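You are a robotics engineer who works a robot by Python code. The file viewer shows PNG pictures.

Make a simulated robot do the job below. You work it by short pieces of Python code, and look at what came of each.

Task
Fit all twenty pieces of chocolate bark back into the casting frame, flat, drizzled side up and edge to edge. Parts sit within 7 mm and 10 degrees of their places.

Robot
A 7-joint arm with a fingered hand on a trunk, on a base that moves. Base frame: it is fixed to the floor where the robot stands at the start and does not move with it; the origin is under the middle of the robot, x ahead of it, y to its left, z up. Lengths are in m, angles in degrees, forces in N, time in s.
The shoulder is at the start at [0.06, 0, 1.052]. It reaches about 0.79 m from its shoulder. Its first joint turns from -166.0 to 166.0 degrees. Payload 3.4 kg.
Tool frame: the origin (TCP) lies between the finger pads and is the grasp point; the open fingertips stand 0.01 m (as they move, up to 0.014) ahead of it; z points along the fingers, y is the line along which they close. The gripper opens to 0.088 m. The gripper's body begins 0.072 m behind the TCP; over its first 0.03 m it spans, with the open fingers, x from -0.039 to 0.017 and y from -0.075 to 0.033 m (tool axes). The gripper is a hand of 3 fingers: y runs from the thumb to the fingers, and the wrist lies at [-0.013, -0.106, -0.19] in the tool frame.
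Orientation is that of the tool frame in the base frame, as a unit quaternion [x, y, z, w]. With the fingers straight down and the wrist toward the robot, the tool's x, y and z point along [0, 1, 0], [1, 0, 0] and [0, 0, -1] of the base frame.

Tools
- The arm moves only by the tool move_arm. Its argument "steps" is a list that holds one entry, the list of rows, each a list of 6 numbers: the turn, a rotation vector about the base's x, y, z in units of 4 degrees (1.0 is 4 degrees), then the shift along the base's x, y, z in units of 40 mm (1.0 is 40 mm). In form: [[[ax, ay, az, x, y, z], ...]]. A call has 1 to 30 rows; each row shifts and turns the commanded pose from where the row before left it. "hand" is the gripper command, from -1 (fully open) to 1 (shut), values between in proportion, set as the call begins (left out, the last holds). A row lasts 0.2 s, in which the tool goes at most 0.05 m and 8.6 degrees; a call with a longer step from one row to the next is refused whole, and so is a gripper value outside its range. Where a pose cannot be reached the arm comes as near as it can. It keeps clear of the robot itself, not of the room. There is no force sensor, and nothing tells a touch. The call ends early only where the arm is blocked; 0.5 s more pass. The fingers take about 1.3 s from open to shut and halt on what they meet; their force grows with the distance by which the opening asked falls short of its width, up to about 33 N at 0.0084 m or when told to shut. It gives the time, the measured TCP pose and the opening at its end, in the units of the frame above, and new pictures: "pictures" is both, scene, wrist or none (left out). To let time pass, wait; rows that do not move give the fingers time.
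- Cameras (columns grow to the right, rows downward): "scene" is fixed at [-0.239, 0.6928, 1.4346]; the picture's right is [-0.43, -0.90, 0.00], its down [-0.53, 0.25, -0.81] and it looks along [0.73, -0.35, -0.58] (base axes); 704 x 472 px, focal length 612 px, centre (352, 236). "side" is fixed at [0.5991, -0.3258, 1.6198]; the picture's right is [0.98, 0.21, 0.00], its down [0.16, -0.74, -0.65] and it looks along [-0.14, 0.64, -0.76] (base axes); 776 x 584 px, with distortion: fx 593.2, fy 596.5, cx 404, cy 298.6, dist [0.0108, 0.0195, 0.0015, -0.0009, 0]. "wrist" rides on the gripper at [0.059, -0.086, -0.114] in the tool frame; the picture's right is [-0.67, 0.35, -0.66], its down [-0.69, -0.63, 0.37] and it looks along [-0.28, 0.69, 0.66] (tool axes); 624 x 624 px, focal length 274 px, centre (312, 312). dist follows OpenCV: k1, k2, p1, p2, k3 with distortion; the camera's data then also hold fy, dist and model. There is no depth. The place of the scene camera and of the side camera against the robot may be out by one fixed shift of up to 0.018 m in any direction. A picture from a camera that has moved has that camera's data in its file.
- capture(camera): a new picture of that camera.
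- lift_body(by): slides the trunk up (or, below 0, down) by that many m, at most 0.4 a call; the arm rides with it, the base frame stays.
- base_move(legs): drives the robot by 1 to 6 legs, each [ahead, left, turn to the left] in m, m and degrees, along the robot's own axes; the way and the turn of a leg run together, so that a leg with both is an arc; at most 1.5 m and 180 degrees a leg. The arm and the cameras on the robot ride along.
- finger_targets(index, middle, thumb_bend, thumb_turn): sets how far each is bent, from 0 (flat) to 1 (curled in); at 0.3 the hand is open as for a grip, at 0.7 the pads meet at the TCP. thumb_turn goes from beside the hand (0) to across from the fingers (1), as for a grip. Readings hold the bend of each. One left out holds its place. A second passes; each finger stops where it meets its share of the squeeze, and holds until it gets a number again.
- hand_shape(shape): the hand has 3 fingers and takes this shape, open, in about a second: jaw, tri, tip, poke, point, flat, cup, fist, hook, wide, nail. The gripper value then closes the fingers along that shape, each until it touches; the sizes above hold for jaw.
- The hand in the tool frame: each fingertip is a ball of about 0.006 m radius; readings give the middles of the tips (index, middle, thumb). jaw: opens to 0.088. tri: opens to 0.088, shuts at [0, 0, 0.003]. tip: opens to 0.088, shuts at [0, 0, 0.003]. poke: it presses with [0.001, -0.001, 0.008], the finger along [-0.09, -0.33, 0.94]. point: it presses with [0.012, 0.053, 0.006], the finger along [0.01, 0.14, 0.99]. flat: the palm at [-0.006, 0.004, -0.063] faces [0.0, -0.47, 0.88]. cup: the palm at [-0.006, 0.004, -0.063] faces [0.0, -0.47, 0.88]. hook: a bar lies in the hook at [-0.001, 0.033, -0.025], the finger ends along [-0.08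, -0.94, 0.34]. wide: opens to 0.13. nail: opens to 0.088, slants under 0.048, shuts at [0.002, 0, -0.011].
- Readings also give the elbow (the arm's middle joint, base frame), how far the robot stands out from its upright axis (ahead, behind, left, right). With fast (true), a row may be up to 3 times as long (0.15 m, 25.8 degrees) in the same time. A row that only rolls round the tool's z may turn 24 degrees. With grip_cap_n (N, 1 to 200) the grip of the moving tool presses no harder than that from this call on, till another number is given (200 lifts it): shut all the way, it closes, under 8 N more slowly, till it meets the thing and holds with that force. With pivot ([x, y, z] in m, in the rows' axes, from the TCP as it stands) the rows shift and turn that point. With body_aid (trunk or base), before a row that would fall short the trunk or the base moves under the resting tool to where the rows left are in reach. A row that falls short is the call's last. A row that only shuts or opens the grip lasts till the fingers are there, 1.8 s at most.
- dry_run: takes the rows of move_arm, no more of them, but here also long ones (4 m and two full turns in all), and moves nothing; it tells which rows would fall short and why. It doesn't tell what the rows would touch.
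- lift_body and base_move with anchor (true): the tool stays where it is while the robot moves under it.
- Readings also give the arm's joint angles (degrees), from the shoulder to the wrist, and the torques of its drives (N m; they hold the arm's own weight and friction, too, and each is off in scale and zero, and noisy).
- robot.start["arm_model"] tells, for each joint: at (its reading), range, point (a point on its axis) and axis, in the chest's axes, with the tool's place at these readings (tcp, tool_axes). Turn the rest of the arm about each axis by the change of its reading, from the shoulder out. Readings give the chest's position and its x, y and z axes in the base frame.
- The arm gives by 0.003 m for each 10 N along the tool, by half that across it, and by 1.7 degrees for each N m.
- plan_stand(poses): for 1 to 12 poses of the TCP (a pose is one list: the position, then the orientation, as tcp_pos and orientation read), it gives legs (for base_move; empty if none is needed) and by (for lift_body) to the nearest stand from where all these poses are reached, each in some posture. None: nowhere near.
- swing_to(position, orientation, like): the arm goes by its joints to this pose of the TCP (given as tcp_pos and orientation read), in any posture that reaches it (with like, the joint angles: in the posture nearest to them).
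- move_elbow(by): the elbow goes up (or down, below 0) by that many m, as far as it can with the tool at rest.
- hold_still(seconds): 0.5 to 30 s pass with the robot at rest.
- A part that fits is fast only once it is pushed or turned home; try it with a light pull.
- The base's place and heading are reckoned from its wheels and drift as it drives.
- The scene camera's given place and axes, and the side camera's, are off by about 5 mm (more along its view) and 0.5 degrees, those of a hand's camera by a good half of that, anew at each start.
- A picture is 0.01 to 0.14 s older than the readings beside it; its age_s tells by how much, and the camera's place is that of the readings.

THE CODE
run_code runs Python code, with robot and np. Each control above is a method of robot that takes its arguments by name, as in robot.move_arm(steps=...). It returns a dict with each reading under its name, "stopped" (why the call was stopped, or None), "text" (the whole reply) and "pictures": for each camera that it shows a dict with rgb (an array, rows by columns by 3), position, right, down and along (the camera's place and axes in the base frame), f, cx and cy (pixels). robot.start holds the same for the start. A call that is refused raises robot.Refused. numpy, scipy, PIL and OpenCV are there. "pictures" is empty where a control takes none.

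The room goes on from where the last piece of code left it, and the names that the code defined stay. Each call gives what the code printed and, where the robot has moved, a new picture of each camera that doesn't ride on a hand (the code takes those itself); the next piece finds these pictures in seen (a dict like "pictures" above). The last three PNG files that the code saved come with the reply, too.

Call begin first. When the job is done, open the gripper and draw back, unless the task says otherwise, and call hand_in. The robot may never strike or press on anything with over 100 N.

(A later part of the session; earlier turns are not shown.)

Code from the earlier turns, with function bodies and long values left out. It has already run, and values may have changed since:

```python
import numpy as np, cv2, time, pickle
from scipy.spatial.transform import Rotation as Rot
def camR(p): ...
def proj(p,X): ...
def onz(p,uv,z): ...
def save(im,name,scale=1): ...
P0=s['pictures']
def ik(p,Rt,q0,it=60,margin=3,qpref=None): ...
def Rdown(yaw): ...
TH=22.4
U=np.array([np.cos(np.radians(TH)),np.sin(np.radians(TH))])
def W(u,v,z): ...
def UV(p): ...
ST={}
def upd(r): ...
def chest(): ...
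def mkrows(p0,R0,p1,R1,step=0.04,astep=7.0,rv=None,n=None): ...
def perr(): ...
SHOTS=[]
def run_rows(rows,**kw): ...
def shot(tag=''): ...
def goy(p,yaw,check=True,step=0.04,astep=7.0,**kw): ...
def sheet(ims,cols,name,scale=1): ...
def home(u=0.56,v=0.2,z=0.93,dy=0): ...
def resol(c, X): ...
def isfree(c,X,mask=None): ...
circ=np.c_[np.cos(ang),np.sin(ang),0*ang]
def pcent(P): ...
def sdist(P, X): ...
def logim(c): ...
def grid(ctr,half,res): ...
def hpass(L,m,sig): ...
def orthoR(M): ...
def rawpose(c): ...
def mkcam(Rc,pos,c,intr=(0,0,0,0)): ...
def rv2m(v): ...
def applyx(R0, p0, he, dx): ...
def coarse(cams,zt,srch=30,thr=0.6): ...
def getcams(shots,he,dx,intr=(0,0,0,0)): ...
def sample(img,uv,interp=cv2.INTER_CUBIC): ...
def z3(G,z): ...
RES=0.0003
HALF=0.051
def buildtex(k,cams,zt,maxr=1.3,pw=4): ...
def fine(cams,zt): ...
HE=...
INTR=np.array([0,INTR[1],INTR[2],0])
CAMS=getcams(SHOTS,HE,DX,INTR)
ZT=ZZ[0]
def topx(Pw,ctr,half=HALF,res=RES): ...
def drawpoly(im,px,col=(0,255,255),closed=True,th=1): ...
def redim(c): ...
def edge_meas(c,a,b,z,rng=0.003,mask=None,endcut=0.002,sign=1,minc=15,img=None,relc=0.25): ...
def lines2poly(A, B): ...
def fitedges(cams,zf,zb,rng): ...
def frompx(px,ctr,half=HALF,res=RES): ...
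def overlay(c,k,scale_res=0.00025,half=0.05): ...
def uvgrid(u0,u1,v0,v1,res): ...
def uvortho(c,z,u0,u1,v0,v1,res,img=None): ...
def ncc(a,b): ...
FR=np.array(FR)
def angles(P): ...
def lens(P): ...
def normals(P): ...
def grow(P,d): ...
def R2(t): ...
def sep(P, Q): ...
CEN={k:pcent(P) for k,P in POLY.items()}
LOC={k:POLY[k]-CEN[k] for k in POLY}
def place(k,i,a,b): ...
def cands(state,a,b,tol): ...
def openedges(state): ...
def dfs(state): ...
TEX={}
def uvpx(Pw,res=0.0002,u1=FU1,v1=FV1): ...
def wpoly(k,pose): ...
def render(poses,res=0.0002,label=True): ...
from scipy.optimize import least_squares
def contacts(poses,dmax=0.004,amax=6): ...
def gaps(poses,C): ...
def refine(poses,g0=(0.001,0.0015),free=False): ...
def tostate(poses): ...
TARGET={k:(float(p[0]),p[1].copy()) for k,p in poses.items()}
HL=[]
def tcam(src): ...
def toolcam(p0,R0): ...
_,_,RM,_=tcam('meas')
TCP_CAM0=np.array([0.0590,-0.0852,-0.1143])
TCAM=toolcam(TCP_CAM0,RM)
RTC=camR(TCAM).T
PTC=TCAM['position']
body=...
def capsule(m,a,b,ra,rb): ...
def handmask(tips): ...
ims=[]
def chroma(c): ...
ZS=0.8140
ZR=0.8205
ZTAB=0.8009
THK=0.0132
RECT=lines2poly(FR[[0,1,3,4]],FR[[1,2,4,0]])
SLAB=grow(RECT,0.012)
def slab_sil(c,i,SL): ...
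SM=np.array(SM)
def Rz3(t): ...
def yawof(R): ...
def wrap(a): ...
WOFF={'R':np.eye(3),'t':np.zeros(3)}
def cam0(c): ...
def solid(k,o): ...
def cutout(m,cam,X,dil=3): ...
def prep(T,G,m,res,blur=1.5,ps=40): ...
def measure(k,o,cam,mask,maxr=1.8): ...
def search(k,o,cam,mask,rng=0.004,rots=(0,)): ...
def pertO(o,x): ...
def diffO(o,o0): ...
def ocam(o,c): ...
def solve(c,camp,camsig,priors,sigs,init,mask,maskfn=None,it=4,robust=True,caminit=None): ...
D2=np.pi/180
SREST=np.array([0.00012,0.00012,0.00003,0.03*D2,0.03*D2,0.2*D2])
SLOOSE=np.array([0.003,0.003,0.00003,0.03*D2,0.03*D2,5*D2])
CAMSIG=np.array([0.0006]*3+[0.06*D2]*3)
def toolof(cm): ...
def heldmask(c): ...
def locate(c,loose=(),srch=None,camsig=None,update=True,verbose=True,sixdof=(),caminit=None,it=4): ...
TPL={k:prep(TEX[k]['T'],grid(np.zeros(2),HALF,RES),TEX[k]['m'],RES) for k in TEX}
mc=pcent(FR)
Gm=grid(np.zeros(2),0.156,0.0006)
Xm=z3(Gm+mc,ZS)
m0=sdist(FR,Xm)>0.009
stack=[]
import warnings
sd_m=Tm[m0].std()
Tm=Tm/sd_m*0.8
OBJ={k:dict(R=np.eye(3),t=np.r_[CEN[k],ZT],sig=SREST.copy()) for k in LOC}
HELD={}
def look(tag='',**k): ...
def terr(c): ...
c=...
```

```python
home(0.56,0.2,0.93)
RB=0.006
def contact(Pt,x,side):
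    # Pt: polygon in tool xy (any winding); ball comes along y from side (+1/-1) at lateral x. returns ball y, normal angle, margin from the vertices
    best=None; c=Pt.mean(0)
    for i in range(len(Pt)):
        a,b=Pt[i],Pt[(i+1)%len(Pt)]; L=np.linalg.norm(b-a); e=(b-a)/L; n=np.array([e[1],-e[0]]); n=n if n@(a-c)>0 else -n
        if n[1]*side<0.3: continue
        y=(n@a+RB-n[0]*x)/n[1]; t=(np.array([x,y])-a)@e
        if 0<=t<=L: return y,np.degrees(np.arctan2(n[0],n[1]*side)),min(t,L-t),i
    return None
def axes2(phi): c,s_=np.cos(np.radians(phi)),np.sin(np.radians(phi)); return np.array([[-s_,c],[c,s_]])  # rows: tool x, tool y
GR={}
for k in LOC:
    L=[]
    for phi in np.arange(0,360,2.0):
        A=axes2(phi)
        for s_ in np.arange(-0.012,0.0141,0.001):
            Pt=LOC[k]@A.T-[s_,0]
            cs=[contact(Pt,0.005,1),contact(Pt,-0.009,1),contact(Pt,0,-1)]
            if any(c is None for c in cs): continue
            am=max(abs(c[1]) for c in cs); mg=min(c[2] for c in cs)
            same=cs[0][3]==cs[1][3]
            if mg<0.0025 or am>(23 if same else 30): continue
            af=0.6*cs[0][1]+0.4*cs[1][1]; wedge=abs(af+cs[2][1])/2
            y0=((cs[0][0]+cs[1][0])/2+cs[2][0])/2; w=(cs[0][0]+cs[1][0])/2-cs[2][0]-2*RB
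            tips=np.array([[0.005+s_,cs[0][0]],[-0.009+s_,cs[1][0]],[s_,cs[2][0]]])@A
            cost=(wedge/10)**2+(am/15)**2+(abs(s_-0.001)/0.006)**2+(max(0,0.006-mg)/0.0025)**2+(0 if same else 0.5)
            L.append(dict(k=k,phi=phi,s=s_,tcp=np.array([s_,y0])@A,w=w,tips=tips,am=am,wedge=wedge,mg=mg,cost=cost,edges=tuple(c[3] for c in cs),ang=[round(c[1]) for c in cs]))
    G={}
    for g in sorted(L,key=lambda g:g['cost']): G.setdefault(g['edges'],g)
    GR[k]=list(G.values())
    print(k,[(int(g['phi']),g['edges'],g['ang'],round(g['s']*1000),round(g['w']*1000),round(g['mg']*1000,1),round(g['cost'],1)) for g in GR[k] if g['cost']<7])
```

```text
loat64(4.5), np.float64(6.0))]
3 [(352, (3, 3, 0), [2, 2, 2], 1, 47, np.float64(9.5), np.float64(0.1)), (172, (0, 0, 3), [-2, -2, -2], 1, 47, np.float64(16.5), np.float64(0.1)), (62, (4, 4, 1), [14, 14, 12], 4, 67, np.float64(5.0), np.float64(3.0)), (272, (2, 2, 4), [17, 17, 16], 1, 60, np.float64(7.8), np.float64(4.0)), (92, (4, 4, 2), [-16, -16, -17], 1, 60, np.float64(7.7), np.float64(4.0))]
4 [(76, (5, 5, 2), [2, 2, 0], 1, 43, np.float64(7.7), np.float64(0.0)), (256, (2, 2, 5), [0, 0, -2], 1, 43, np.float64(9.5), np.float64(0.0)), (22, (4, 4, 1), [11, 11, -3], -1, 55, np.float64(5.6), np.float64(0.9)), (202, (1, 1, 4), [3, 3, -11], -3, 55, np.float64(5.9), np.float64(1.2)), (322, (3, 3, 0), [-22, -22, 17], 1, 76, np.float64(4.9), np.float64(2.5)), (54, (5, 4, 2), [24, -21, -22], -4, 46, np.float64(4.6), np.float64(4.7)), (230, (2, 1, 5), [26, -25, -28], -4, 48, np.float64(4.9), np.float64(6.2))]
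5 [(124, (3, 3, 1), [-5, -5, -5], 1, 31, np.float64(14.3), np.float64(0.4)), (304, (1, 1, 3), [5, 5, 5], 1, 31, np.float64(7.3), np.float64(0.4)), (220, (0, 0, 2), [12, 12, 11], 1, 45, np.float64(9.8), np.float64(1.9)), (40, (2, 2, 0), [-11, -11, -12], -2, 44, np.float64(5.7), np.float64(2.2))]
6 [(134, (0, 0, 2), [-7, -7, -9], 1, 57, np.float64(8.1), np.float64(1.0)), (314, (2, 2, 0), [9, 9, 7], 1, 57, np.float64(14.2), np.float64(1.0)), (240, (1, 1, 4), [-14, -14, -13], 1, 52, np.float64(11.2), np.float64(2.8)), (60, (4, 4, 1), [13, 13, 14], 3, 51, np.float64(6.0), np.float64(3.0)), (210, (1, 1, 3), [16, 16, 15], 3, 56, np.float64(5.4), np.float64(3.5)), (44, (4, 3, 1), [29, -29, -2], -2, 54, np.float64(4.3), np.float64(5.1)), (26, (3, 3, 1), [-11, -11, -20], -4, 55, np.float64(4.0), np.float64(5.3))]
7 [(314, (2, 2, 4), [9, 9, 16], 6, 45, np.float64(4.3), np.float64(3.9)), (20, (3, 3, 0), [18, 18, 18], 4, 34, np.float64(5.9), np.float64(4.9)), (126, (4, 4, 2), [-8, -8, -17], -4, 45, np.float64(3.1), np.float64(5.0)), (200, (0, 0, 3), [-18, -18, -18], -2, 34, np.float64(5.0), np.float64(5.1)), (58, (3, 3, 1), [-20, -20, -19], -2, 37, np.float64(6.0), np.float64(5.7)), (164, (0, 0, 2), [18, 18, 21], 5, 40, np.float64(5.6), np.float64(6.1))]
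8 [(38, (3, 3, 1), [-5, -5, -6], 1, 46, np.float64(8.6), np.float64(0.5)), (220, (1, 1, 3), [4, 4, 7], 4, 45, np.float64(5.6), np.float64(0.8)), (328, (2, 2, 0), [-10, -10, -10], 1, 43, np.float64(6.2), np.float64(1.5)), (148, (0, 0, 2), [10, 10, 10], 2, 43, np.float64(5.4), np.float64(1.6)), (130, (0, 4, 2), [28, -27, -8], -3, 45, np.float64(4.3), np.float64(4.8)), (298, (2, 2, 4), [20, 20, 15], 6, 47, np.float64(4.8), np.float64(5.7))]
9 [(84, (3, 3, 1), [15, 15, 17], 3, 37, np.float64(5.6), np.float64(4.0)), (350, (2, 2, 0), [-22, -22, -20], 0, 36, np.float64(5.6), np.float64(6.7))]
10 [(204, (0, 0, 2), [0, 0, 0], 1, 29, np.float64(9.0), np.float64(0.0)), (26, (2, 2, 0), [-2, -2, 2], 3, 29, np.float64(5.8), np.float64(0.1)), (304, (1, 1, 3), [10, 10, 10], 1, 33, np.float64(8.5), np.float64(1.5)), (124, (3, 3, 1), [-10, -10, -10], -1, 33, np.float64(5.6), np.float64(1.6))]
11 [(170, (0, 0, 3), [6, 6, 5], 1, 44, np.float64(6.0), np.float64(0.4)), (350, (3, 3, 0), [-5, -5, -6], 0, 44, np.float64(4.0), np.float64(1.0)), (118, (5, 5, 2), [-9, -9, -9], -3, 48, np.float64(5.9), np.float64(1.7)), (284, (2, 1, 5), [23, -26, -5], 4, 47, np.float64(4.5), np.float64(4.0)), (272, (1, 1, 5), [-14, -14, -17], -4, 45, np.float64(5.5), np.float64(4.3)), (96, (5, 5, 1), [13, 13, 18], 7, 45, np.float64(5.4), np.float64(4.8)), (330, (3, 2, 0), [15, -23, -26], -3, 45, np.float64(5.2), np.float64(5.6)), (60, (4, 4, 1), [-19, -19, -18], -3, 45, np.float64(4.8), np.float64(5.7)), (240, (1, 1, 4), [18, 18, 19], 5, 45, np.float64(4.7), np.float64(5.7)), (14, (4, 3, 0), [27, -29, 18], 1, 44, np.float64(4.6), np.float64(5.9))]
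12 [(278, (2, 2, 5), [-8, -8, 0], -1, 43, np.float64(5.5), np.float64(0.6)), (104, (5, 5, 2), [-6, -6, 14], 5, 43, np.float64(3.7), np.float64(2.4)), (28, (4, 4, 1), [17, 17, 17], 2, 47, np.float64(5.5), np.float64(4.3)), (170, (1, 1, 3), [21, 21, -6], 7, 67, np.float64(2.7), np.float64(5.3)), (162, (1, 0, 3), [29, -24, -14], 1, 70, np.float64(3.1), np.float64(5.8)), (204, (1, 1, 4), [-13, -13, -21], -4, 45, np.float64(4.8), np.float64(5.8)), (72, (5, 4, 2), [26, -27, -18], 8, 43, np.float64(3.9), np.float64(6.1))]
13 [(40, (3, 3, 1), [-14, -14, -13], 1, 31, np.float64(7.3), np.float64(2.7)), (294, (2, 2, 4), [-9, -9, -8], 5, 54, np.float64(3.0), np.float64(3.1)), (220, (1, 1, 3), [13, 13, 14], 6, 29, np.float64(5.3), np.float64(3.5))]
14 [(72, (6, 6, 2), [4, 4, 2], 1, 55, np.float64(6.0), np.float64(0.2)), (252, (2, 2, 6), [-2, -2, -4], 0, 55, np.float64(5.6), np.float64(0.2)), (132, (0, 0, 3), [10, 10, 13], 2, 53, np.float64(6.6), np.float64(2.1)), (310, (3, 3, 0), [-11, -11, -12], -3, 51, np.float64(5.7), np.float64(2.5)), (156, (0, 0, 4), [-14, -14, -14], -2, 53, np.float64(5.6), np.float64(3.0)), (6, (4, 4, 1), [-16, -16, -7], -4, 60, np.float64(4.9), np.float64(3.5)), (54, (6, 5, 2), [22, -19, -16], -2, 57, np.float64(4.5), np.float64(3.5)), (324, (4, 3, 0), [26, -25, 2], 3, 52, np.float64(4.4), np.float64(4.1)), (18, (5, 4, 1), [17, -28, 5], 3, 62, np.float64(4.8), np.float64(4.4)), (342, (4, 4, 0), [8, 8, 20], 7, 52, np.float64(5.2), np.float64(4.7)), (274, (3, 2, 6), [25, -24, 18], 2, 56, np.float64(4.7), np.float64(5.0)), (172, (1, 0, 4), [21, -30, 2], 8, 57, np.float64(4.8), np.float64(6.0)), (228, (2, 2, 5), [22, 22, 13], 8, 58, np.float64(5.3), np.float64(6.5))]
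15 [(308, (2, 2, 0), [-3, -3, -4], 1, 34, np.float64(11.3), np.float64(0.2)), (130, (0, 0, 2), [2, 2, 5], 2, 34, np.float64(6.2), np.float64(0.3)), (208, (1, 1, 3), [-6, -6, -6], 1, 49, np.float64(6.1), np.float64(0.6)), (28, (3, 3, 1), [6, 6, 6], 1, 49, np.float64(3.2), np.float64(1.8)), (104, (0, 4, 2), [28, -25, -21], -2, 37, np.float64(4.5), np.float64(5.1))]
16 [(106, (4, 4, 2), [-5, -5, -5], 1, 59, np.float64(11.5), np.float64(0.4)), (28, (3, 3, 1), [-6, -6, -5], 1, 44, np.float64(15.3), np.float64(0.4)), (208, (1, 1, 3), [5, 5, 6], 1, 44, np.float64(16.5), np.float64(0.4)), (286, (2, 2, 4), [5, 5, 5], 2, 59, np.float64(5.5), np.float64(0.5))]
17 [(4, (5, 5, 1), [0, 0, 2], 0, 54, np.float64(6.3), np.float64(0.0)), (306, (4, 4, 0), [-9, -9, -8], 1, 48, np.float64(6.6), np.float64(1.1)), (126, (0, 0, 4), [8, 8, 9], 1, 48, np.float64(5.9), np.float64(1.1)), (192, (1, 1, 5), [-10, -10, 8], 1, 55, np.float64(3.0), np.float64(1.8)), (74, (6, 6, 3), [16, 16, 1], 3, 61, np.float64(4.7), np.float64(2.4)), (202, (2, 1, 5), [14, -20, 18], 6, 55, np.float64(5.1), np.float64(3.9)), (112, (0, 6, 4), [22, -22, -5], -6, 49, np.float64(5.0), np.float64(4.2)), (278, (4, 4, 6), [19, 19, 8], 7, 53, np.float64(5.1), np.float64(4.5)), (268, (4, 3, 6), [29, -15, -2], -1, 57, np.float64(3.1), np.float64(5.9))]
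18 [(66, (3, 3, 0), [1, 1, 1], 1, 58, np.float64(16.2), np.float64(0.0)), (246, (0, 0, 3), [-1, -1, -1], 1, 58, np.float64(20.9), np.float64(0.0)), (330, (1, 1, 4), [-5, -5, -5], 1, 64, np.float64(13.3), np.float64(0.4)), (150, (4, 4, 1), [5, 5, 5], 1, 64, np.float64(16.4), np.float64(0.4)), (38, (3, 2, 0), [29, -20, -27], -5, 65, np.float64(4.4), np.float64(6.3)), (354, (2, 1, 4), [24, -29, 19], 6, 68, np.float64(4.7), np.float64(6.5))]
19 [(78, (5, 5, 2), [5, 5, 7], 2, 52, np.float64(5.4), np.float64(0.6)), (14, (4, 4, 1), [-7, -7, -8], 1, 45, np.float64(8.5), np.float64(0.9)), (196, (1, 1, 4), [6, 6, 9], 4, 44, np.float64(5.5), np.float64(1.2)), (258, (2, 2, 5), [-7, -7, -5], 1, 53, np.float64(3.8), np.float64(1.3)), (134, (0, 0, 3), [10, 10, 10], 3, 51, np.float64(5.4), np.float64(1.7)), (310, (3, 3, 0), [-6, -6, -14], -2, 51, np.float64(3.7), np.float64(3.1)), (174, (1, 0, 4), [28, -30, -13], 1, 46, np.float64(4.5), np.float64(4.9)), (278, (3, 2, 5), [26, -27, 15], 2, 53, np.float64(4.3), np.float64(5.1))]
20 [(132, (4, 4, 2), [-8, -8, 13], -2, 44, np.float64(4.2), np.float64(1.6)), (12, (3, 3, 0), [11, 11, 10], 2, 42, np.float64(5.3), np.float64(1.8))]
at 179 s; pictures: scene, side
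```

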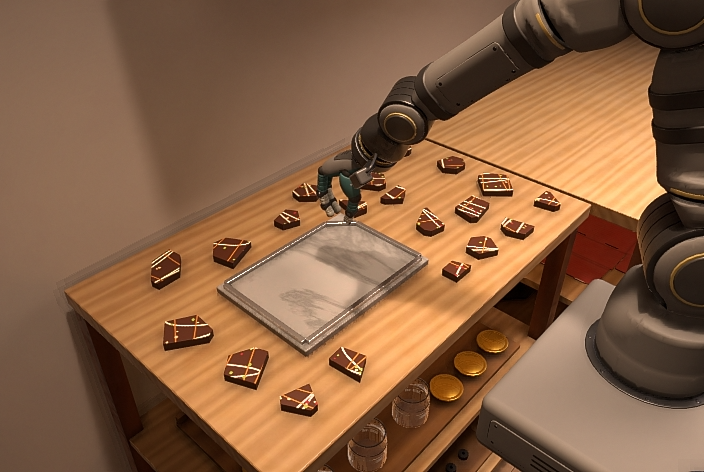

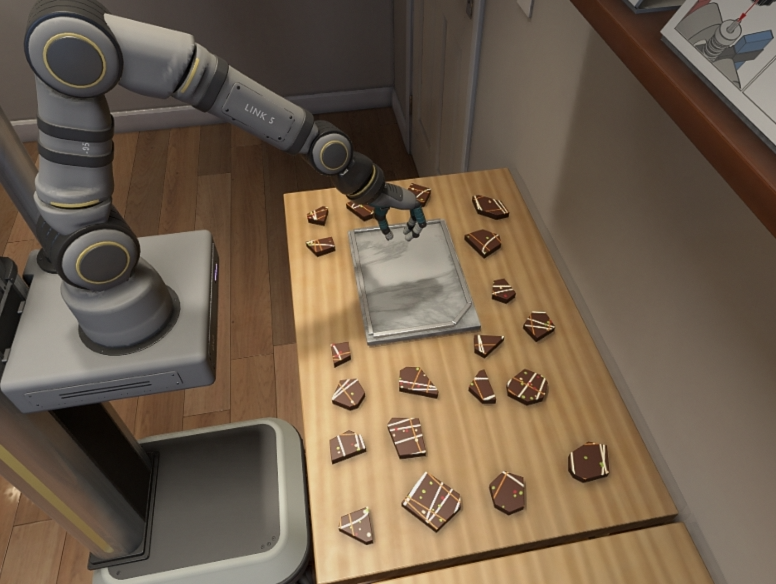

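```python
def yawrange(p,shift=np.zeros(3)):
    c,A=chest(); c=c+shift; rad=np.degrees(np.arctan2(*(p[:2]-c[:2]-0.06*U)[::-1])); out=[]
    def ok(y,q):
        q,o=ik(A.T@(p-c),A.T@Rdown(y),q,it=100,margin=4); return o and q[3]>32,q
    for sg in(1,-1):
        q=np.array([TH-rad+sg*30,45,sg*40,110,-sg*20,20,-sg*20.]); y=rad+sg*0; first=None; last=None
        for y in rad+sg*np.arange(0,181,5):
            o,q2=ok(y,q)
            if o: q=q2; last=y; first=y if first is None else first
            elif first is not None: break
        out.append((None,None) if first is None else (round(first-TH),round(last-TH)))
    return out
YR={}
for k in sorted(LOC):
    YR[k]=(yawrange(np.r_[CEN[k],0.815]),yawrange(np.r_[TARGET[k][1],0.835])); print(k,round(wrap(np.degrees(TARGET[k][0]))),YR[k])
```

```text
1 -110 ([(43, 223), (43, -137)], [(5, 185), (5, -175)])
2 -33 ([(36, 156), (36, -94)], [(17, 197), (17, -163)])
3 -54 ([(31, 91), (31, -39)], [(11, 111), (11, -104)])
4 -101 ([(None, None), (None, None)], [(-1, 109), (-1, -126)])
5 174 ([(32, 212), (32, -148)], [(-4, 176), (-4, -184)])
6 157 ([(14, 49), (14, -36)], [(5, 105), (5, -110)])
7 173 ([(2, 52), (2, -58)], [(5, 185), (5, -175)])
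8 18 ([(-6, 14), (-6, -36)], [(2, 142), (2, -148)])
9 -77 ([(-9, 66), (-9, -99)], [(17, 102), (17, -78)])
10 -91 ([(23, 168), (-62, -192)], [(21, 101), (21, -69)])
11 -29 ([(-14, 156), (-44, -204)], [(11, 191), (11, -169)])
12 26 ([(-18, 162), (-18, -198)], [(15, 115), (15, -100)])
13 177 ([(-18, 62), (-18, -113)], [(9, 189), (9, -171)])
14 -39 ([(-17, 28), (-17, -72)], [(16, 166), (16, -149)])
15 -89 ([(-37, 143), (-37, -217)], [(21, 121), (21, -89)])
16 -177 ([(-30, 150), (-30, -205)], [(22, 147), (22, -118)])
17 -71 ([(None, None), (None, None)], [(-2, 178), (-2, -182)])
18 -42 ([(-39, 56), (-39, -149)], [(24, 204), (24, -156)])
19 48 ([(-33, 12), (-33, -93)], [(9, 149), (9, -146)])
20 180 ([(-49, 101), (-49, -214)], [(1, 181), (1, -179)])
at 179 s; pictures: none, as the robot has not moved
```

```python
def pdist(P,X):
    # true outside distance from points X to convex polygon P (0 inside)
    X=np.atleast_2d(X); Q=np.roll(P,-1,0); E=Q-P; t=np.clip(((X[:,None]-P)*E).sum(-1)/(E*E).sum(-1),0,1); d=np.linalg.norm(X[:,None]-P-t[...,None]*E,axis=-1).min(1); return np.where(sdist(P,X)>0,0,d)
TP={k:wpoly(k,TARGET[k]) for k in TARGET}
CON=contacts(TARGET); NB={k:[] for k in TARGET}
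for k,i,j,l in CON:
    NB[k].append((j,normals(TP[k])[i]))
    if j: NB[j].append((k,-normals(TP[k])[i]))
def feas(p,yaw,shift):
    c,A=chest(); c=c+shift; rad=np.degrees(np.arctan2(*(p[:2]-c[:2]-0.06*U)[::-1])); rel=wrap(yaw-rad); sg=np.sign(rel)
    if abs(rel)>150: return False
    q=np.array([TH-rad+sg*30,45,sg*40,110,-sg*20,20,-sg*20.]) if abs(rel)>25 else np.array([TH-rad,30,0,110,0,10,0.])
    for y in np.linspace(sg*min(abs(rel),50),rel,1+int(abs(rel)//40)):
        q,o=ik(A.T@(p-c),A.T@Rdown(rad+y),q,it=100,margin=5)
    return bool(o and q[3]>28)
SH=[np.zeros(3),W(0.035,0,0.0)]
for k in GR:
    GR[k]=[g for g in GR[k] if g['cost']<7]; th,c=TARGET[k]
    for g in GR[k]:
        ydir=axes2(g['phi'])[1]; tips=np.vstack([g['tips'],g['tips']+np.array([1,1,-1])[:,None]*ydir*0.003]); tw=tips@R2(th).T+c
        g['block']=[j for j in TP if j!=k and pdist(TP[j],tw).min()<RB+0.001]; g['rim']=bool((sdist(FR,tw)<RB+0.001).any())
        g['ypick']=wrap(g['phi']-TH); g['yplace']=wrap(g['phi']+np.degrees(th)-TH)
        g['fpick']=[feas(np.r_[CEN[k],0.815],g['phi'],s_) for s_ in SH]; g['fplace']=[feas(np.r_[c,0.835],g['yplace']+TH,s_) for s_ in SH]
    print(k,[(int(g['ypick']),int(g['yplace']),''.join('01'[x] for x in g['fpick']),''.join('01'[x] for x in g['fplace']),g['block'],'R' if g['rim'] else '',float(round(g['cost'],1))) for g in GR[k] if g['cost']<5.2])
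```

```text
1 [(-122, 127, '00', '11', [13, 17], '', 0.7), (-2, -112, '11', '11', [11, 20], '', 2.5)]
2 [(111, 79, '11', '11', [18, 13], '', 0.0), (-142, -174, '00', '00', [14], 'R', 0.2), (37, 5, '11', '11', [14], 'R', 0.3), (-74, -106, '11', '11', [18, 13, 11], 'R', 1.6)]
3 [(-30, -84, '11', '11', [12, 6], '', 0.1), (149, 95, '00', '11', [12, 6], '', 0.1), (39, -14, '11', '11', [14], 'R', 3.0), (-110, -164, '00', '00', [19], 'R', 4.0), (69, 15, '11', '11', [19], 'R', 4.0)]
4 [(53, -46, '00', '11', [8], 'R', 0.0), (-126, 133, '00', '01', [8], 'R', 0.0), (0, -100, '01', '11', [6], 'R', 0.9), (179, 79, '00', '11', [6], 'R', 1.2), (-60, -160, '00', '00', [17], 'R', 2.5), (31, -68, '01', '11', [8], 'R', 4.7)]
5 [(101, -84, '11', '11', [20], 'R', 0.4), (-78, 95, '11', '11', [20], 'R', 0.4), (-162, 11, '00', '11', [17], 'R', 1.9), (17, -168, '10', '00', [17], 'R', 2.2)]
6 [(111, -91, '00', '11', [3, 4], '', 1.0), (-68, 88, '00', '11', [3, 4], '', 1.0), (-142, 14, '00', '11', [8], 'R', 2.8), (37, -165, '11', '00', [8], 'R', 3.0), (-172, -15, '00', '11', [19], 'R', 3.5), (21, 178, '11', '00', [19, 8], 'R', 5.1)]
7 [(-68, 104, '01', '11', [11, 17], '', 3.9), (-2, 170, '11', '00', [8, 1], '', 4.9), (103, -83, '00', '11', [11, 8, 17], '', 5.0), (177, -9, '00', '11', [8, 1], '', 5.1)]
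8 [(15, 33, '11', '11', [6, 17], '', 0.5), (-162, -144, '00', '11', [6, 17], '', 0.8), (-54, -36, '01', '11', [4, 7], '', 1.5), (125, 143, '00', '11', [4, 7], '', 1.6), (107, 125, '00', '11', [19, 4, 7], '', 4.8)]
9 [(61, -14, '11', '11', [15], 'R', 4.0)]
10 [(-178, 90, '00', '11', [9], 'R', 0.0), (3, -87, '00', '01', [9], 'R', 0.1), (-78, -169, '10', '00', [15], 'R', 1.5), (101, 10, '11', '11', [15], 'R', 1.6)]
11 [(147, 119, '00', '11', [2, 7], '', 0.4), (-32, -60, '00', '11', [2, 19, 7], '', 1.0), (95, 67, '11', '11', [14, 1], '', 1.7), (-98, -126, '11', '11', [14, 13, 1], '', 4.0), (-110, -138, '11', '10', [14, 13], '', 4.3), (73, 45, '11', '11', [14, 13], '', 4.8)]
12 [(-104, -78, '11', '11', [15, 3], '', 0.6), (81, 107, '11', '11', [16, 15, 3], '', 2.4), (5, 31, '11', '11', [14, 9], '', 4.3)]
13 [(17, -165, '11', '00', [11], 'R', 2.7), (-88, 88, '11', '11', [2, 11, 1, 20], 'R', 3.1), (-162, 14, '00', '10', [11], 'R', 3.5)]
14 [(49, 10, '00', '11', [2, 12], '', 0.2), (-130, -169, '00', '00', [2, 12], '', 0.2), (109, 70, '00', '11', [16, 11], '', 2.1), (-72, -111, '11', '11', [16, 11], '', 2.5), (133, 94, '00', '11', [16, 19], '', 3.0), (-16, -55, '11', '11', [18, 19], '', 3.5), (31, -7, '01', '11', [2, 12, 3], '', 3.5), (-58, -97, '11', '11', [16, 11, 19], '', 4.1), (-4, -43, '11', '11', [18, 3, 19], '', 4.4), (-40, -79, '11', '11', [16, 19], '', 4.7), (-108, -147, '00', '00', [2, 11, 12], '', 5.0)]
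15 [(-74, -163, '11', '00', [16, 10], '', 0.2), (107, 18, '11', '11', [16, 10], '', 0.3), (-174, 96, '11', '11', [12], 'R', 0.6), (5, -83, '11', '11', [12, 9], 'R', 1.8), (81, -7, '11', '11', [16, 10, 9], '', 5.1)]
16 [(83, -93, '11', '11', [14], 'R', 0.4), (5, -171, '11', '00', [18, 15], '', 0.4), (-174, 8, '11', '11', [18, 15], '', 0.4), (-96, 86, '11', '11', [14], 'R', 0.5)]
17 [(-18, -89, '00', '11', [7], 'R', 0.0), (-76, -147, '00', '11', [8, 5], 'R', 1.1), (103, 32, '00', '11', [4, 8, 5], '', 1.1), (169, 98, '00', '11', [8, 7, 1], 'R', 1.8), (51, -19, '00', '11', [4, 20], '', 2.4), (179, 108, '00', '11', [7, 1], 'R', 3.9), (89, 18, '00', '11', [4, 8, 5], '', 4.2), (-104, -175, '00', '00', [4, 5], '', 4.5)]
18 [(43, 1, '11', '11', [16], 'R', 0.0), (-136, -178, '11', '00', [16], 'R', 0.0), (-52, -94, '11', '11', [2], 'R', 0.4), (127, 85, '00', '11', [2], 'R', 0.4)]
19 [(55, 104, '00', '11', [14, 8], '', 0.6), (-8, 40, '11', '11', [3, 7], '', 0.9), (173, -137, '00', '11', [3, 7], '', 1.2), (-124, -75, '00', '11', [14, 6, 8, 7], '', 1.3), (111, 160, '00', '00', [11, 6], '', 1.7), (-72, -23, '11', '11', [11, 3, 6], '', 3.1), (151, -159, '00', '00', [11, 3, 7], '', 4.9), (-104, -55, '01', '11', [14, 6, 8], '', 5.1)]
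20 [(109, -70, '00', '11', [13, 5], 'R', 1.6), (-10, 169, '11', '00', [17], 'R', 1.8)]
at 179 s; pictures: none, as the robot has not moved
```

```python
DIRS=np.c_[np.cos(np.radians(np.arange(0,360,5))),np.sin(np.radians(np.arange(0,360,5)))]
from functools import lru_cache
REL={k:frozenset([j for j,n in NB[k] if j]+[j for g in GR[k] for j in g['block']]) for k in GR}
@lru_cache(None)
def pcost(k,placed):
    Nn=[n for j,n in NB[k] if j in placed]
    gain=1 if not Nn else (-(DIRS@np.array(Nn).T)).min(1).max()
    Nn2=Nn+[n for j,n in NB[k] if j==0]; gain2=1 if not Nn2 else (-(DIRS@np.array(Nn2).T)).min(1).max()
    enc=(0 if gain>0.5 else 1 if gain>0.2 else 3)+(0 if gain2>0.3 else 1.0)
    best=None
    for gi,g in enumerate(GR[k]):
        if not (g['fplace'][1] or g['fplace'][0]): continue
        bl=any(j in placed for j in g['block'])
        c=0.6*g['cost']+3*bl+(0 if g['fpick'][1] and g['fplace'][1] else 1.5)+0.3*g['rim']+max(0,abs(g['yplace'])-100)/40
        if best is None or c<best[0]: best=(c,gi,bl)
    return best[0]+enc,best[1],best[2],gain,gain2
def total(order):
    pl=set();t=0
    for k in order: t+=pcost(k,frozenset(pl&REL[k]))[0]; pl.add(k)
    return t
rs=np.random.RandomState(0); RES_=[]
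for rep in range(8):
    o=list(rs.permutation(20)+1); o=[int(x) for x in o]; c=total(o); bo,bc=o,c
    for it in range(25000):
        T_=1.0*(1-it/25000)+0.03; n=list(o); x=n.pop(rs.randint(20)); n.insert(rs.randint(20),x); cn=total(n)
        if cn<c or rs.rand()<np.exp((c-cn)/T_): o,c=n,cn
        if c<bc: bo,bc=o,c
    RES_.append((bc,bo)); print(round(bc,1),bo)
def show(order):
    pl=set()
    for k in order:
        c,gi,bl,ga,ga2=pcost(k,frozenset(pl&REL[k])); g=GR[k][gi]; print(k,'g',gi,'cost %.1f'%g['cost'],'pick',int(g['ypick']),g['fpick'],'place',int(g['yplace']),g['fplace'],'OVER' if bl else 'rim' if g['rim'] else 'free','gain %.2f %.2f'%(ga,ga2)); pl.add(k)
show(min(RES_)[1])
```

```text
60.9 [6, 10, 8, 19, 9, 7, 15, 11, 1, 12, 17, 20, 13, 4, 16, 3, 2, 18, 5, 14]
60.9 [6, 10, 19, 8, 7, 11, 9, 15, 1, 12, 17, 20, 13, 4, 16, 2, 18, 5, 3, 14]
60.9 [6, 10, 19, 8, 7, 11, 1, 17, 20, 13, 9, 15, 16, 4, 2, 12, 5, 3, 14, 18]
60.9 [6, 10, 8, 19, 7, 11, 1, 17, 20, 5, 9, 13, 4, 15, 12, 3, 16, 2, 18, 14]
60.9 [10, 6, 9, 19, 8, 7, 11, 1, 17, 15, 20, 13, 2, 4, 5, 16, 12, 18, 3, 14]
60.9 [10, 6, 19, 8, 7, 11, 1, 17, 20, 5, 9, 13, 15, 12, 3, 4, 2, 16, 18, 14]
60.9 [10, 6, 8, 19, 7, 9, 15, 11, 1, 17, 20, 13, 4, 12, 3, 16, 2, 5, 18, 14]
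60.9 [6, 8, 10, 19, 9, 15, 12, 7, 11, 1, 17, 20, 13, 4, 16, 2, 5, 18, 3, 14]
6 g 0 cost 1.0 pick 111 [False, False] place -91 [True, True] free gain 1.00 1.00
8 g 2 cost 1.5 pick -54 [False, True] place -36 [True, True] free gain 1.00 1.00
10 g 3 cost 1.6 pick 101 [True, True] place 10 [True, True] rim gain 1.00 0.68
19 g 1 cost 0.9 pick -8 [True, True] place 40 [True, True] free gain 0.89 0.89
9 g 0 cost 4.0 pick 61 [True, True] place -14 [True, True] rim gain 1.00 0.68
15 g 2 cost 0.6 pick -174 [True, True] place 96 [True, True] rim gain 0.88 0.46
12 g 0 cost 0.6 pick -104 [True, True] place -78 [True, True] OVER gain 0.88 0.61
7 g 0 cost 3.9 pick -68 [False, True] place 104 [True, True] free gain 0.78 0.78
11 g 2 cost 1.7 pick 95 [True, True] place 67 [True, True] free gain 0.88 0.88
1 g 0 cost 0.7 pick -122 [False, False] place 127 [True, True] free gain 0.84 0.84
17 g 4 cost 2.4 pick 51 [False, False] place -19 [True, True] free gain 0.73 -0.30
20 g 0 cost 1.6 pick 109 [False, False] place -70 [True, True] rim gain 0.78 -0.22
13 g 1 cost 3.1 pick -88 [True, True] place 88 [True, True] OVER gain 0.56 -0.26
4 g 2 cost 0.9 pick 0 [False, True] place -100 [True, True] OVER gain 0.65 -0.70
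16 g 0 cost 0.4 pick 83 [True, True] place -93 [True, True] rim gain 0.90 0.40
2 g 2 cost 0.3 pick 37 [True, True] place 5 [True, True] rim gain 0.92 0.47
5 g 0 cost 0.4 pick 101 [True, True] place -84 [True, True] OVER gain 0.78 -0.56
18 g 0 cost 0.0 pick 43 [True, True] place 1 [True, True] OVER gain 0.62 -0.64
3 g 2 cost 3.0 pick 39 [True, True] place -14 [True, True] rim gain -0.06 -0.52
14 g 0 cost 0.2 pick 49 [False, False] place 10 [True, True] OVER gain -0.85 -0.85
at 179 s; pictures: none, as the robot has not moved
```

```python
c=CAMS[9]
for uv in [(5,1368-749),(280,1288-749)]: print('table edge',UV(onz(c,np.array(uv)/1.2,ZTAB)))
w0=P0['wrist']; im=w0['rgb'].copy(); im=cv2.resize(im,None,fx=2,fy=2,interpolation=cv2.INTER_CUBIC)
for z in (0,0.15,0.3,0.45,0.6,0.8):
    L=np.array([W(0.37,v,z) for v in np.linspace(-0.2,0.5,20)]); drawpoly(im,proj(w0,L)*2,(0,255,255),False)
drawpoly(im,proj(w0,np.array([W(0.37,0.5,0),W(0.37,0.5,0.8)]))*2,(0,255,255),False)
save(im[400:1100,0:900],'w.png',1.5)
@lru_cache(None)
def pcost(k,placed):
    Nn=[n for j,n in NB[k] if j in placed]
    gain=1 if not Nn else (-(DIRS@np.array(Nn).T)).min(1).max()
    Nn2=Nn+[n for j,n in NB[k] if j==0]; gain2=1 if not Nn2 else (-(DIRS@np.array(Nn2).T)).min(1).max()
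    enc=(0 if gain>0.5 else 1 if gain>0.2 else 4 if gain>-0.2 else 8)+(0 if gain2>0.3 else 0.7)
    best=None
    for gi,g in enumerate(GR[k]):
        if not g['fplace'][1]: continue
        bl=any(j in placed for j in g['block'])
        c=0.6*g['cost']+2.5*bl+(0 if g['fpick'][1] else 1.5)+0.3*g['rim']+max(0,abs(g['yplace'])-100)/30+max(0,abs(g['ypick'])-120)/60*g['fpick'][1]
        if best is None or c<best[0]: best=(c,gi,bl)
    return best[0]+enc,best[1],best[2],gain,gain2
RES_=[]
for rep in range(6):
    o=[int(x) for x in rs.permutation(20)+1]; c=total(o); bo,bc=o,c
    for it in range(30000):
        T_=1.2*(1-it/30000)+0.03; n=list(o); x=n.pop(rs.randint(20)); n.insert(rs.randint(20),x); cn=total(n)
        if cn<c or rs.rand()<np.exp((c-cn)/T_): o,c=n,cn
        if c<bc: bo,bc=o,c
    RES_.append((bc,bo)); print(round(bc,1),bo)
show(min(RES_)[1])
```

```text
table edge [0.366  0.4927]
table edge [0.3637 0.4026]
56.6 [6, 8, 19, 7, 3, 11, 14, 1, 12, 9, 15, 17, 20, 16, 5, 10, 13, 2, 18, 4]
56.6 [6, 19, 8, 7, 11, 1, 3, 14, 12, 9, 17, 15, 20, 13, 16, 2, 18, 4, 10, 5]
56.6 [6, 19, 8, 7, 11, 3, 14, 1, 17, 12, 9, 15, 20, 4, 13, 5, 2, 16, 18, 10]
56.6 [6, 8, 19, 3, 7, 11, 14, 1, 12, 9, 10, 15, 17, 20, 16, 13, 5, 2, 4, 18]
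56.6 [6, 8, 19, 7, 11, 1, 17, 4, 3, 14, 12, 20, 9, 15, 16, 13, 10, 2, 18, 5]
56.6 [6, 8, 19, 7, 11, 1, 17, 4, 3, 14, 12, 20, 9, 15, 13, 10, 16, 2, 5, 18]
6 g 0 cost 1.0 pick 111 [False, False] place -91 [True, True] free gain 1.00 1.00
8 g 2 cost 1.5 pick -54 [False, True] place -36 [True, True] free gain 1.00 1.00
19 g 1 cost 0.9 pick -8 [True, True] place 40 [True, True] free gain 0.89 0.89
3 g 2 cost 3.0 pick 39 [True, True] place -14 [True, True] rim gain 0.83 0.27
7 g 0 cost 3.9 pick -68 [False, True] place 104 [True, True] free gain 0.78 0.78
11 g 2 cost 1.7 pick 95 [True, True] place 67 [True, True] free gain 0.88 0.88
14 g 0 cost 0.2 pick 49 [False, False] place 10 [True, True] free gain 0.65 0.65
1 g 0 cost 0.7 pick -122 [False, False] place 127 [True, True] free gain 0.84 0.84
12 g 0 cost 0.6 pick -104 [True, True] place -78 [True, True] OVER gain 0.75 0.13
9 g 0 cost 4.0 pick 61 [True, True] place -14 [True, True] rim gain 1.00 0.38
10 g 3 cost 1.6 pick 101 [True, True] place 10 [True, True] rim gain 1.00 -0.02
15 g 1 cost 0.3 pick 107 [True, True] place 18 [True, True] OVER gain 0.64 0.08
17 g 4 cost 2.4 pick 51 [False, False] place -19 [True, True] free gain 0.73 -0.30
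20 g 0 cost 1.6 pick 109 [False, False] place -70 [True, True] rim gain 0.78 -0.22
16 g 0 cost 0.4 pick 83 [True, True] place -93 [True, True] OVER gain 0.55 -0.11
13 g 1 cost 3.1 pick -88 [True, True] place 88 [True, True] OVER gain 0.56 -0.26
5 g 0 cost 0.4 pick 101 [True, True] place -84 [True, True] OVER gain 0.78 -0.56
2 g 0 cost 0.0 pick 111 [True, True] place 79 [True, True] OVER gain 0.57 -0.09
4 g 2 cost 0.9 pick 0 [False, True] place -100 [True, True] OVER gain 0.65 -0.70
18 g 0 cost 0.0 pick 43 [True, True] place 1 [True, True] OVER gain 0.62 -0.73
at 179 s; pictures: w.png
```

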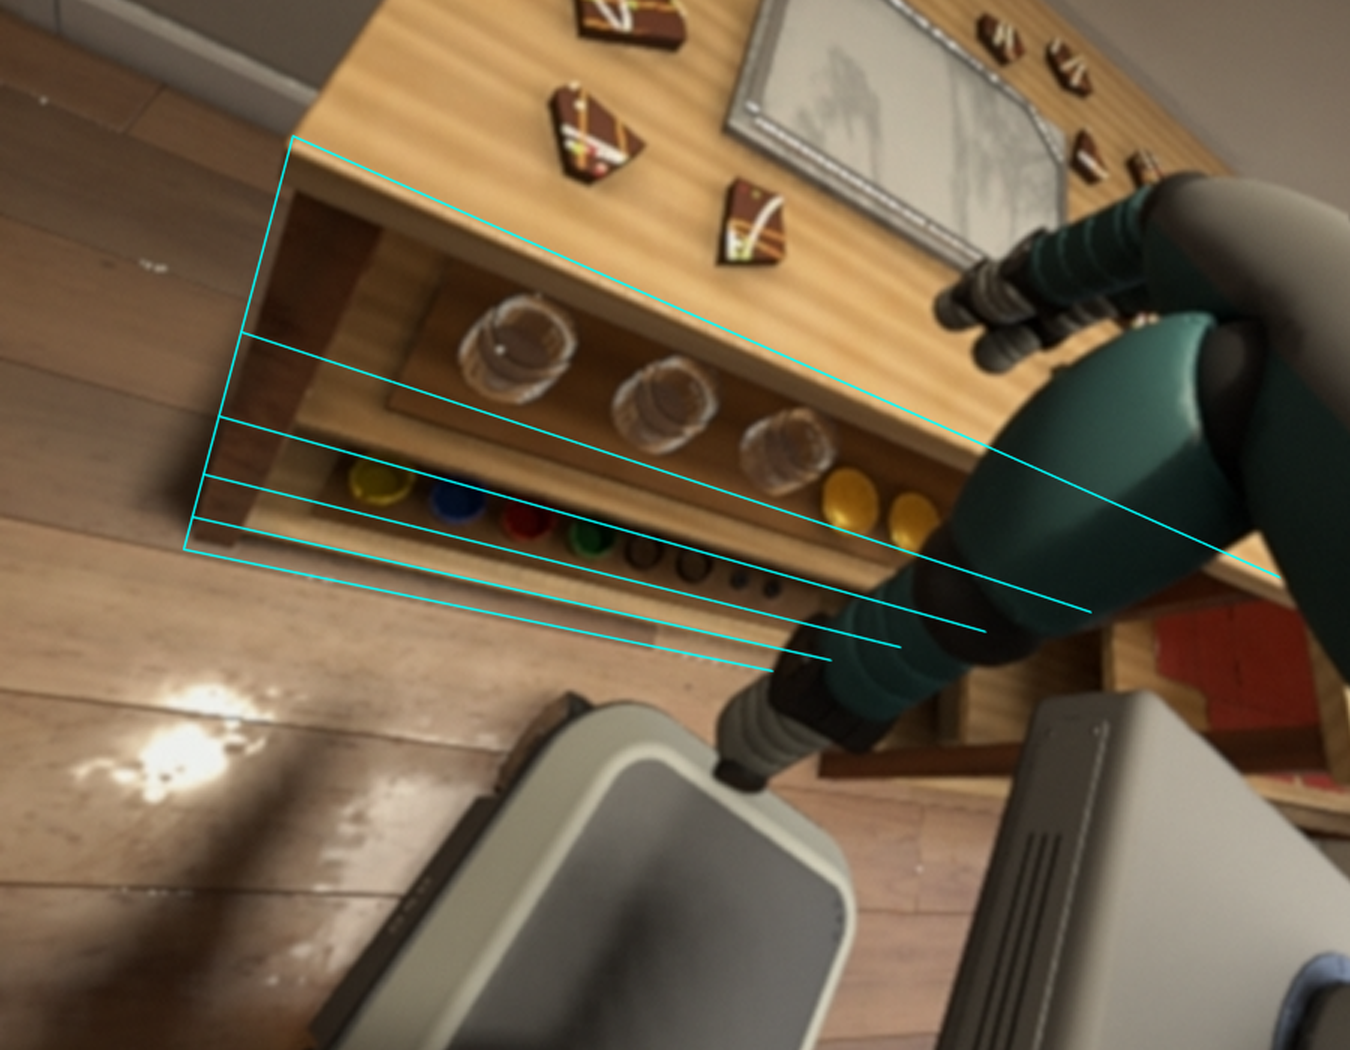

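```python
r=upd(robot.base_move(legs=[[0.035,0,0]])); print(r['text'])
ST['cp']=ST['p'].copy()
r=upd(robot.move_arm(steps=[[[0]*6]],hand=-0.6))
home(0.62,0.2,0.90)
dev=[]
for u,v,z,dy in [(0.62,0.2,0.88,0),(0.62,0.05,0.88,-30),(0.60,-0.1,0.88,-30),(0.62,0.3,0.88,0),(0.58,0.36,0.88,-20),(0.62,0.15,0.88,30)]:
    goy(W(u,v,z),TH+dy); c=shot('reg'); R,p=cam0(c); mask=heldmask(c); logim(c); cam=ocam(dict(R=R,t=p),c); out=[]
    for k in range(1,21):
        if isfree(cam,OBJ[k]['t'],mask) and resol(cam,OBJ[k]['t'])[0]<1.6:
            sc,o,a=search(k,OBJ[k],cam,mask,0.012)
            if sc>0.7: out.append(o['t']-OBJ[k]['t'])
    d=np.median(out,0); print(len(out),d*1000)
    locate(c,camsig=np.array([0.005,0.005,0.001,0.1*D2,0.1*D2,0.5*D2]),caminit=dict(R=R,t=p-d),update=False); dev.append((p,c['cm']['t'],diffO(c['cm'],dict(R=R,t=p))))
for d in dev: print(d[2][:3]*1000,d[2][3:]/D2)
```

```text
time_s: 180.4
tcp_pos: [0.4729, 0.4119, 0.9308]
orientation: [0.554, 0.832, -0.001, 0.0]
opening: 0.0172
shape: jaw
bend: [0.62, 0.62, 0.63, 1.0]
fingertips: [[0.005, 0.0144, 0.0027], [-0.0087, 0.0153, 0.0037], [-0.0007, -0.0149, 0.0033]]
joint angles: [-28.0, 11.1, -19.0, 121.2, -13.3, 12.3, 22.5]
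joint torques: [-0.66, -7.51, -1.87, -3.85, 0.0, -0.63, 0.08]
elbow: [0.1604, 0.2369, 1.3015]
trunk travel left (down, up): [-0.525, 0.065]
robot x, y, heading: [0.0452, 0.157, 22.7]
stands out: [0.542, 0.269, 0.276, 0.279]
chest position: [0.0427, 0.1566, 1.0528]
chest axes: [[0.9224, 0.3861, 0.0011], [-0.3861, 0.9224, -0.0007], [-0.0012, 0.0002, 1.0]]
1 [-0.6 -0.6  0. ]
  cam dev [ 0.5  0.  -0.6] sd [0.11 0.08 0.09] objs {4: 13, 6: 13, 9: 4, 12: 7, 0: 41} moved {}
5 [0.6 0.  0. ]
  cam dev [ 0.  -0.3 -0.8] sd [0.12 0.1  0.11] objs {7: 9, 8: 14, 9: 6, 12: 13, 16: 16, 0: 26} moved {}
7 [-0.6  1.2  0. ]
  cam dev [-0.  -0.9  0.6] sd [0.14 0.12 0.1 ] objs {8: 14, 9: 5, 12: 13, 13: 9, 14: 19, 16: 16, 18: 27, 20: 3} moved {}
pose err [-1.6974  3.6726 -0.6   ] [-0.0637 -0.0952 -0.225 ]
1 [0.  0.6 0. ]
  cam dev [ 0.5 -0.  -1.4] sd [0.13 0.12 0.12] objs {3: 16, 4: 9, 6: 2, 0: 48} moved {}
pose err [-3.8514 -1.1574  1.6   ] [-0.1586 -0.1654  0.0309]
2 [-0.9 -1.2  0. ]
  cam dev [0.8 1.1 0.6] sd [0.17 0.17 0.15] objs {2: 14, 3: 16, 4: 3, 0: 18} moved {}
pose err [-3.558  -0.1455 -3.2   ] [-0.1455 -0.0716  0.2588]
2 [-1.2 -0.3  0. ]
  cam dev [0.6 0.1 0.2] sd [0.1  0.07 0.09] objs {3: 15, 6: 3, 9: 6, 13: 4, 14: 14, 0: 43} moved {}
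[ 0.486   0.0323 -0.5554] [ 0.0691 -0.1002  0.0686]
[ 0.0457 -0.2957 -0.8499] [ 0.0775  0.0177 -0.0203]
[-0.0169 -0.8653  0.6272] [-0.0862 -0.082   0.0155]
[ 0.5466 -0.0101 -1.3818] [-0.0063 -0.02   -0.002 ]
[0.7607 1.1171 0.6409] [ 0.0342 -0.0423 -0.0137]
[0.6126 0.1233 0.2134] [ 0.0223 -0.0497  0.1077]
at 192 s; pictures: scene, side
```

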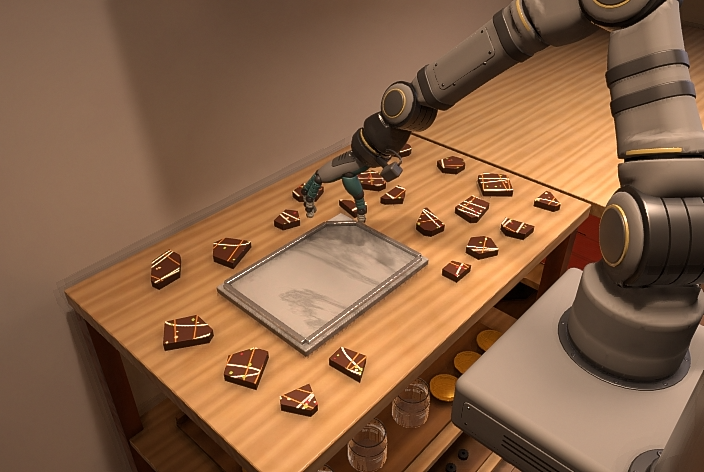

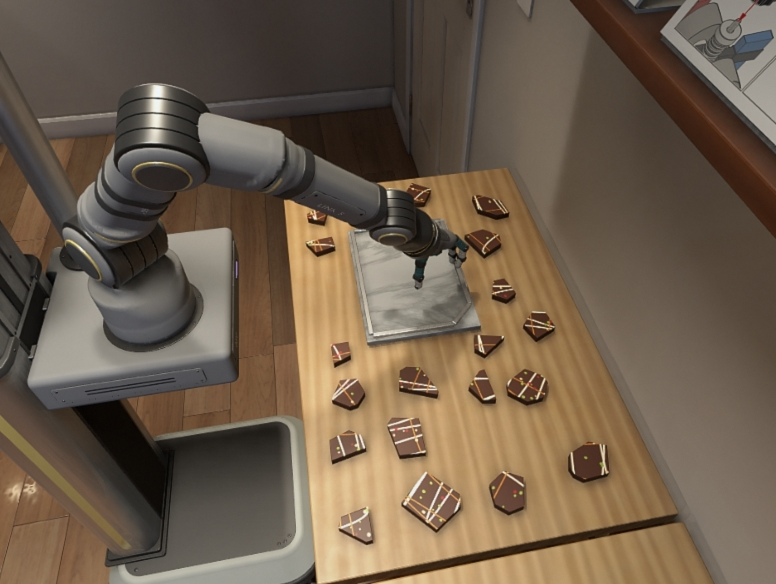

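```python
WOFF['t']=np.array([0.0004,0,0])
open('act.py','w').write('''
class Halt(Exception): pass
def yaw_un(R,near):
    y=np.degrees(np.arctan2(R[1,1],R[0,1])); return near+wrap(y-near)
def pathrows(p0,R0,y0,p1,R1,y1,step=0.04,astep=7.0):
    ns=int(max(1,np.ceil(abs(y1-y0)/100))); rows=[]; pa,Ra=p0,R0
    for i in range(1,ns+1):
        pb=p0+(p1-p0)*i/ns; Rb=R1 if i==ns else Rdown(y0+(y1-y0)*i/ns)
        rows+=mkrows(pa,Ra,pb,Rb,step,astep); pa,Ra=pb,Rb
    return rows
def dry(rows):
    if len(rows)>30:
        out=[];i=0
        while i<len(rows):
            if i+1<len(rows) and rows[i]==rows[i+1]: out.append([2*x for x in rows[i]]); i+=2
            else: out.append(rows[i]); i+=1
        return dry(out)
    d=robot.dry_run(steps=[rows]); ST['dry']=d['text']; return 'every row is in reach' in d['text']
def mv(p,R=None,yaw=None,step=0.04,astep=7.0,check=True,**kw):
    p=np.array(p,float)
    if R is None: R=ST['cR'] if yaw is None else Rdown(yaw)
    if yaw is None: yaw=yaw_un(R,ST['yaw'])
    rows=pathrows(ST['cp'],ST['cR'],ST['yaw'],p,R,yaw,step,astep)
    if check and not dry(rows): raise Halt('not reachable: '+ST['dry'][:300])
    r=run_rows(rows,**kw); ST['cp']=p;ST['cR']=orthoR(R);ST['yaw']=yaw
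    e,a=perr()
    if r.get('stopped') or np.linalg.norm(e)>12 or np.linalg.norm(a)>3: raise Halt('move failed %s %s %s'%(r.get('stopped'),e,a))
    return r
def up(z,step=0.02):
    p=ST['cp'].copy(); p[2]=z; return mv(p,step=step,check=False)
def sethand(opening=None,h=None,cap=None,wait=0.5):
    if h is None: h=float(np.clip(1-opening/0.044,-1,1))
    kw={} if cap is None else {'grip_cap_n':cap}
    r=upd(robot.move_arm(steps=[[[0]*6]],hand=h,**kw))
    if wait: r=upd(robot.hold_still(seconds=wait))
    return r
def look(tag='',**k):
    k.setdefault('verbose',False)
    c=locate(shot(tag),**k); ST['c']=c; return c
def toolerr(c,p,R): return p-c['tp'],Rot.from_matrix(R@c['tR'].T).as_rotvec()
def correct(e,a,gain=1.0,step=0.006,check=False):
    if np.linalg.norm(a)<0.15*D2: a=a*0
    return mv(ST['cp']+gain*e,rv2m(a)@ST['cR'],step=step,check=check)
def fmt(e,a=None): return str(np.r_[UV(e),e[2]].__mul__(1000).round(1).tolist())+('' if a is None else ' '+str((a/D2).round(1).tolist()))
def grasp_pose(k,g,depth):
    o=OBJ[k]; th=yawof(o['R']); return np.r_[o['t'][:2]+R2(th)@g['tcp'],o['t'][2]-depth+0.003],g['phi']+np.degrees(th)
def objpoly(k,o=None):
    o=OBJ[k] if o is None else o; return (z3(LOC[k],0)@o['R'].T+o['t'])[:,:2]
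def tipsat(p,R,opening):
    y=opening/2+RB; return np.array([[0.005,y,0.003],[-0.009,y,0.003],[0,-y,0.003]])@R.T+p
def pre_pick(k,g,depth=0.004,yaw=None,extra=0.014):
    p,y=grasp_pose(k,g,depth); y=TH+wrap(y-TH) if yaw is None else TH+yaw+wrap(y-TH-yaw); R=Rdown(y)
    ty=(g['tips']-g['tcp'])@axes2(g['phi'])[1]; op=min(0.088,2*(np.abs(ty).max()-RB)+extra); T=tipsat(p,R,op)[:,:2]
    cl={j:pdist(objpoly(j),T).min()-RB for j in OBJ if j and j!=k}
    if OBJ[k]['t'][2]<0.82: cl['slab']=pdist(SLAB,T).min()-RB
    j=min(cl,key=cl.get); print('pick',k,'yaw %.0f'%(y-TH),'open %.0f'%(op*1000),'nearest',j,'%.1f mm'%(cl[j]*1000))
    if cl[j]<0.002: raise Halt('no room for the fingers')
    if ST['cp'][2]<0.865: up(0.87)
    sethand(op,wait=0)
    mv(np.r_[p[:2],0.87],yaw=y); 
    mv(p+[0,0,0.022],step=0.015)
    for dz in (0.012,0.0):
        c=look('pre%d'%k); p,y2=grasp_pose(k,g,depth); R=Rdown(y2); e,a=toolerr(c,p+[0,0,dz],R); correct(e,a,check=True)
    for it in range(6):
        c=look('pre%d'%k); p,y2=grasp_pose(k,g,depth); R=Rdown(y2); e,a=toolerr(c,p,R); print('   err',fmt(e,a),c['info'].get(k,(0,))[0])
        if abs(e[2])<0.0005 and np.hypot(e[0],e[1])<0.0011 and np.linalg.norm(a)<0.7*D2: break
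        correct(e,a,gain=0.9)
    return c
def intool(c,o): return dict(R=c['tR'].T@o['R'],t=c['tR'].T@(o['t']-c['tp']))
def inworld(c,h): return dict(R=c['tR']@h['R'],t=c['tp']+c['tR']@h['t'])
def tilt(R): return float(np.degrees(np.arccos(min(1,abs(R[2,2])))))
def heldfit(c,sig=(0.001,0.001,0.0004,1.5*D2,1.5*D2,2*D2),srch=False,update=True):
    k=HELD['k']; logim(c); mask=handmask(c['tips']); camp=dict(R=RTC,t=PTC); init={}
    if srch:
        sc,o,a=search(k,HELD['o'],ocam(camp,c),mask,0.004,(0,-3,3,-6,6))
        if sc>0.5: init[k]=o
    cm,csd,O,sd,info=solve(c,camp,np.full(6,1e-7),{k:HELD['o']},{k:np.array(sig)},init,mask,robust=False,it=5)
    if k not in O: return None
    d=diffO(O[k],HELD['o']); c['held']=O[k]; c['hinfo']=info[k]; c['hsd']=sd[k]
    if update: HELD['o']=O[k]
    return d
def hfmt(d): return 'None' if d is None else str((d[:3]*1000).round(1).tolist())+str((d[3:]/D2).round(1).tolist())
def wview(c,scale=3,box=(190,250,400,460),extra=()):
    x0,y0,x1,y1=box; im=cv2.resize(c['rgb'][y0:y1,x0:x1],None,fx=scale,fy=scale,interpolation=cv2.INTER_CUBIC); im=(255*(im/255)**0.75).astype(np.uint8)
    f=lambda uv:(uv-[x0,y0]+.5)*scale-.5
    if 'held' in c and HELD.get('k'): drawpoly(im,f(proj(TCAM,z3(LOC[HELD['k']],0)@c['held']['R'].T+c['held']['t'])),(0,255,0))
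    for k,o in c.get('O',{}).items():
        if k: drawpoly(im,f(proj(c['cam'],z3(LOC[k],0)@o['R'].T+o['t'])),(0,255,255))
    if 'cam' in c:
        for i in range(5):
            X=np.linspace(np.r_[FR[i],ZR],np.r_[FR[(i+1)%5],ZR],30); X=X[(X-c['cam']['position'])@c['cam']['along']>0.03]
            if len(X)>1: drawpoly(im,f(proj(c['cam'],X)),(255,255,0),False)
    return im
''')
exec(open('act.py').read())
home(0.62,0.0,0.90,dy=-10)
g=GR[19][1]; c=pre_pick(19,g,0.004); save(wview(c,4),'w.png'); print(ST['q'])
```

```text
pick 19 yaw -8 open 61 nearest 18 25.8 mm
   err [0.9, -0.8, 0.4] [-0.5, -0.2, -0.1] 8
   err [-0.6, -0.4, -0.3] [0.0, 0.1, -0.1] 10
[ 58.3  60.6  26.7  70.    1.6  23.1 -43.2]
at 201 s; pictures: scene, side, w.png
```

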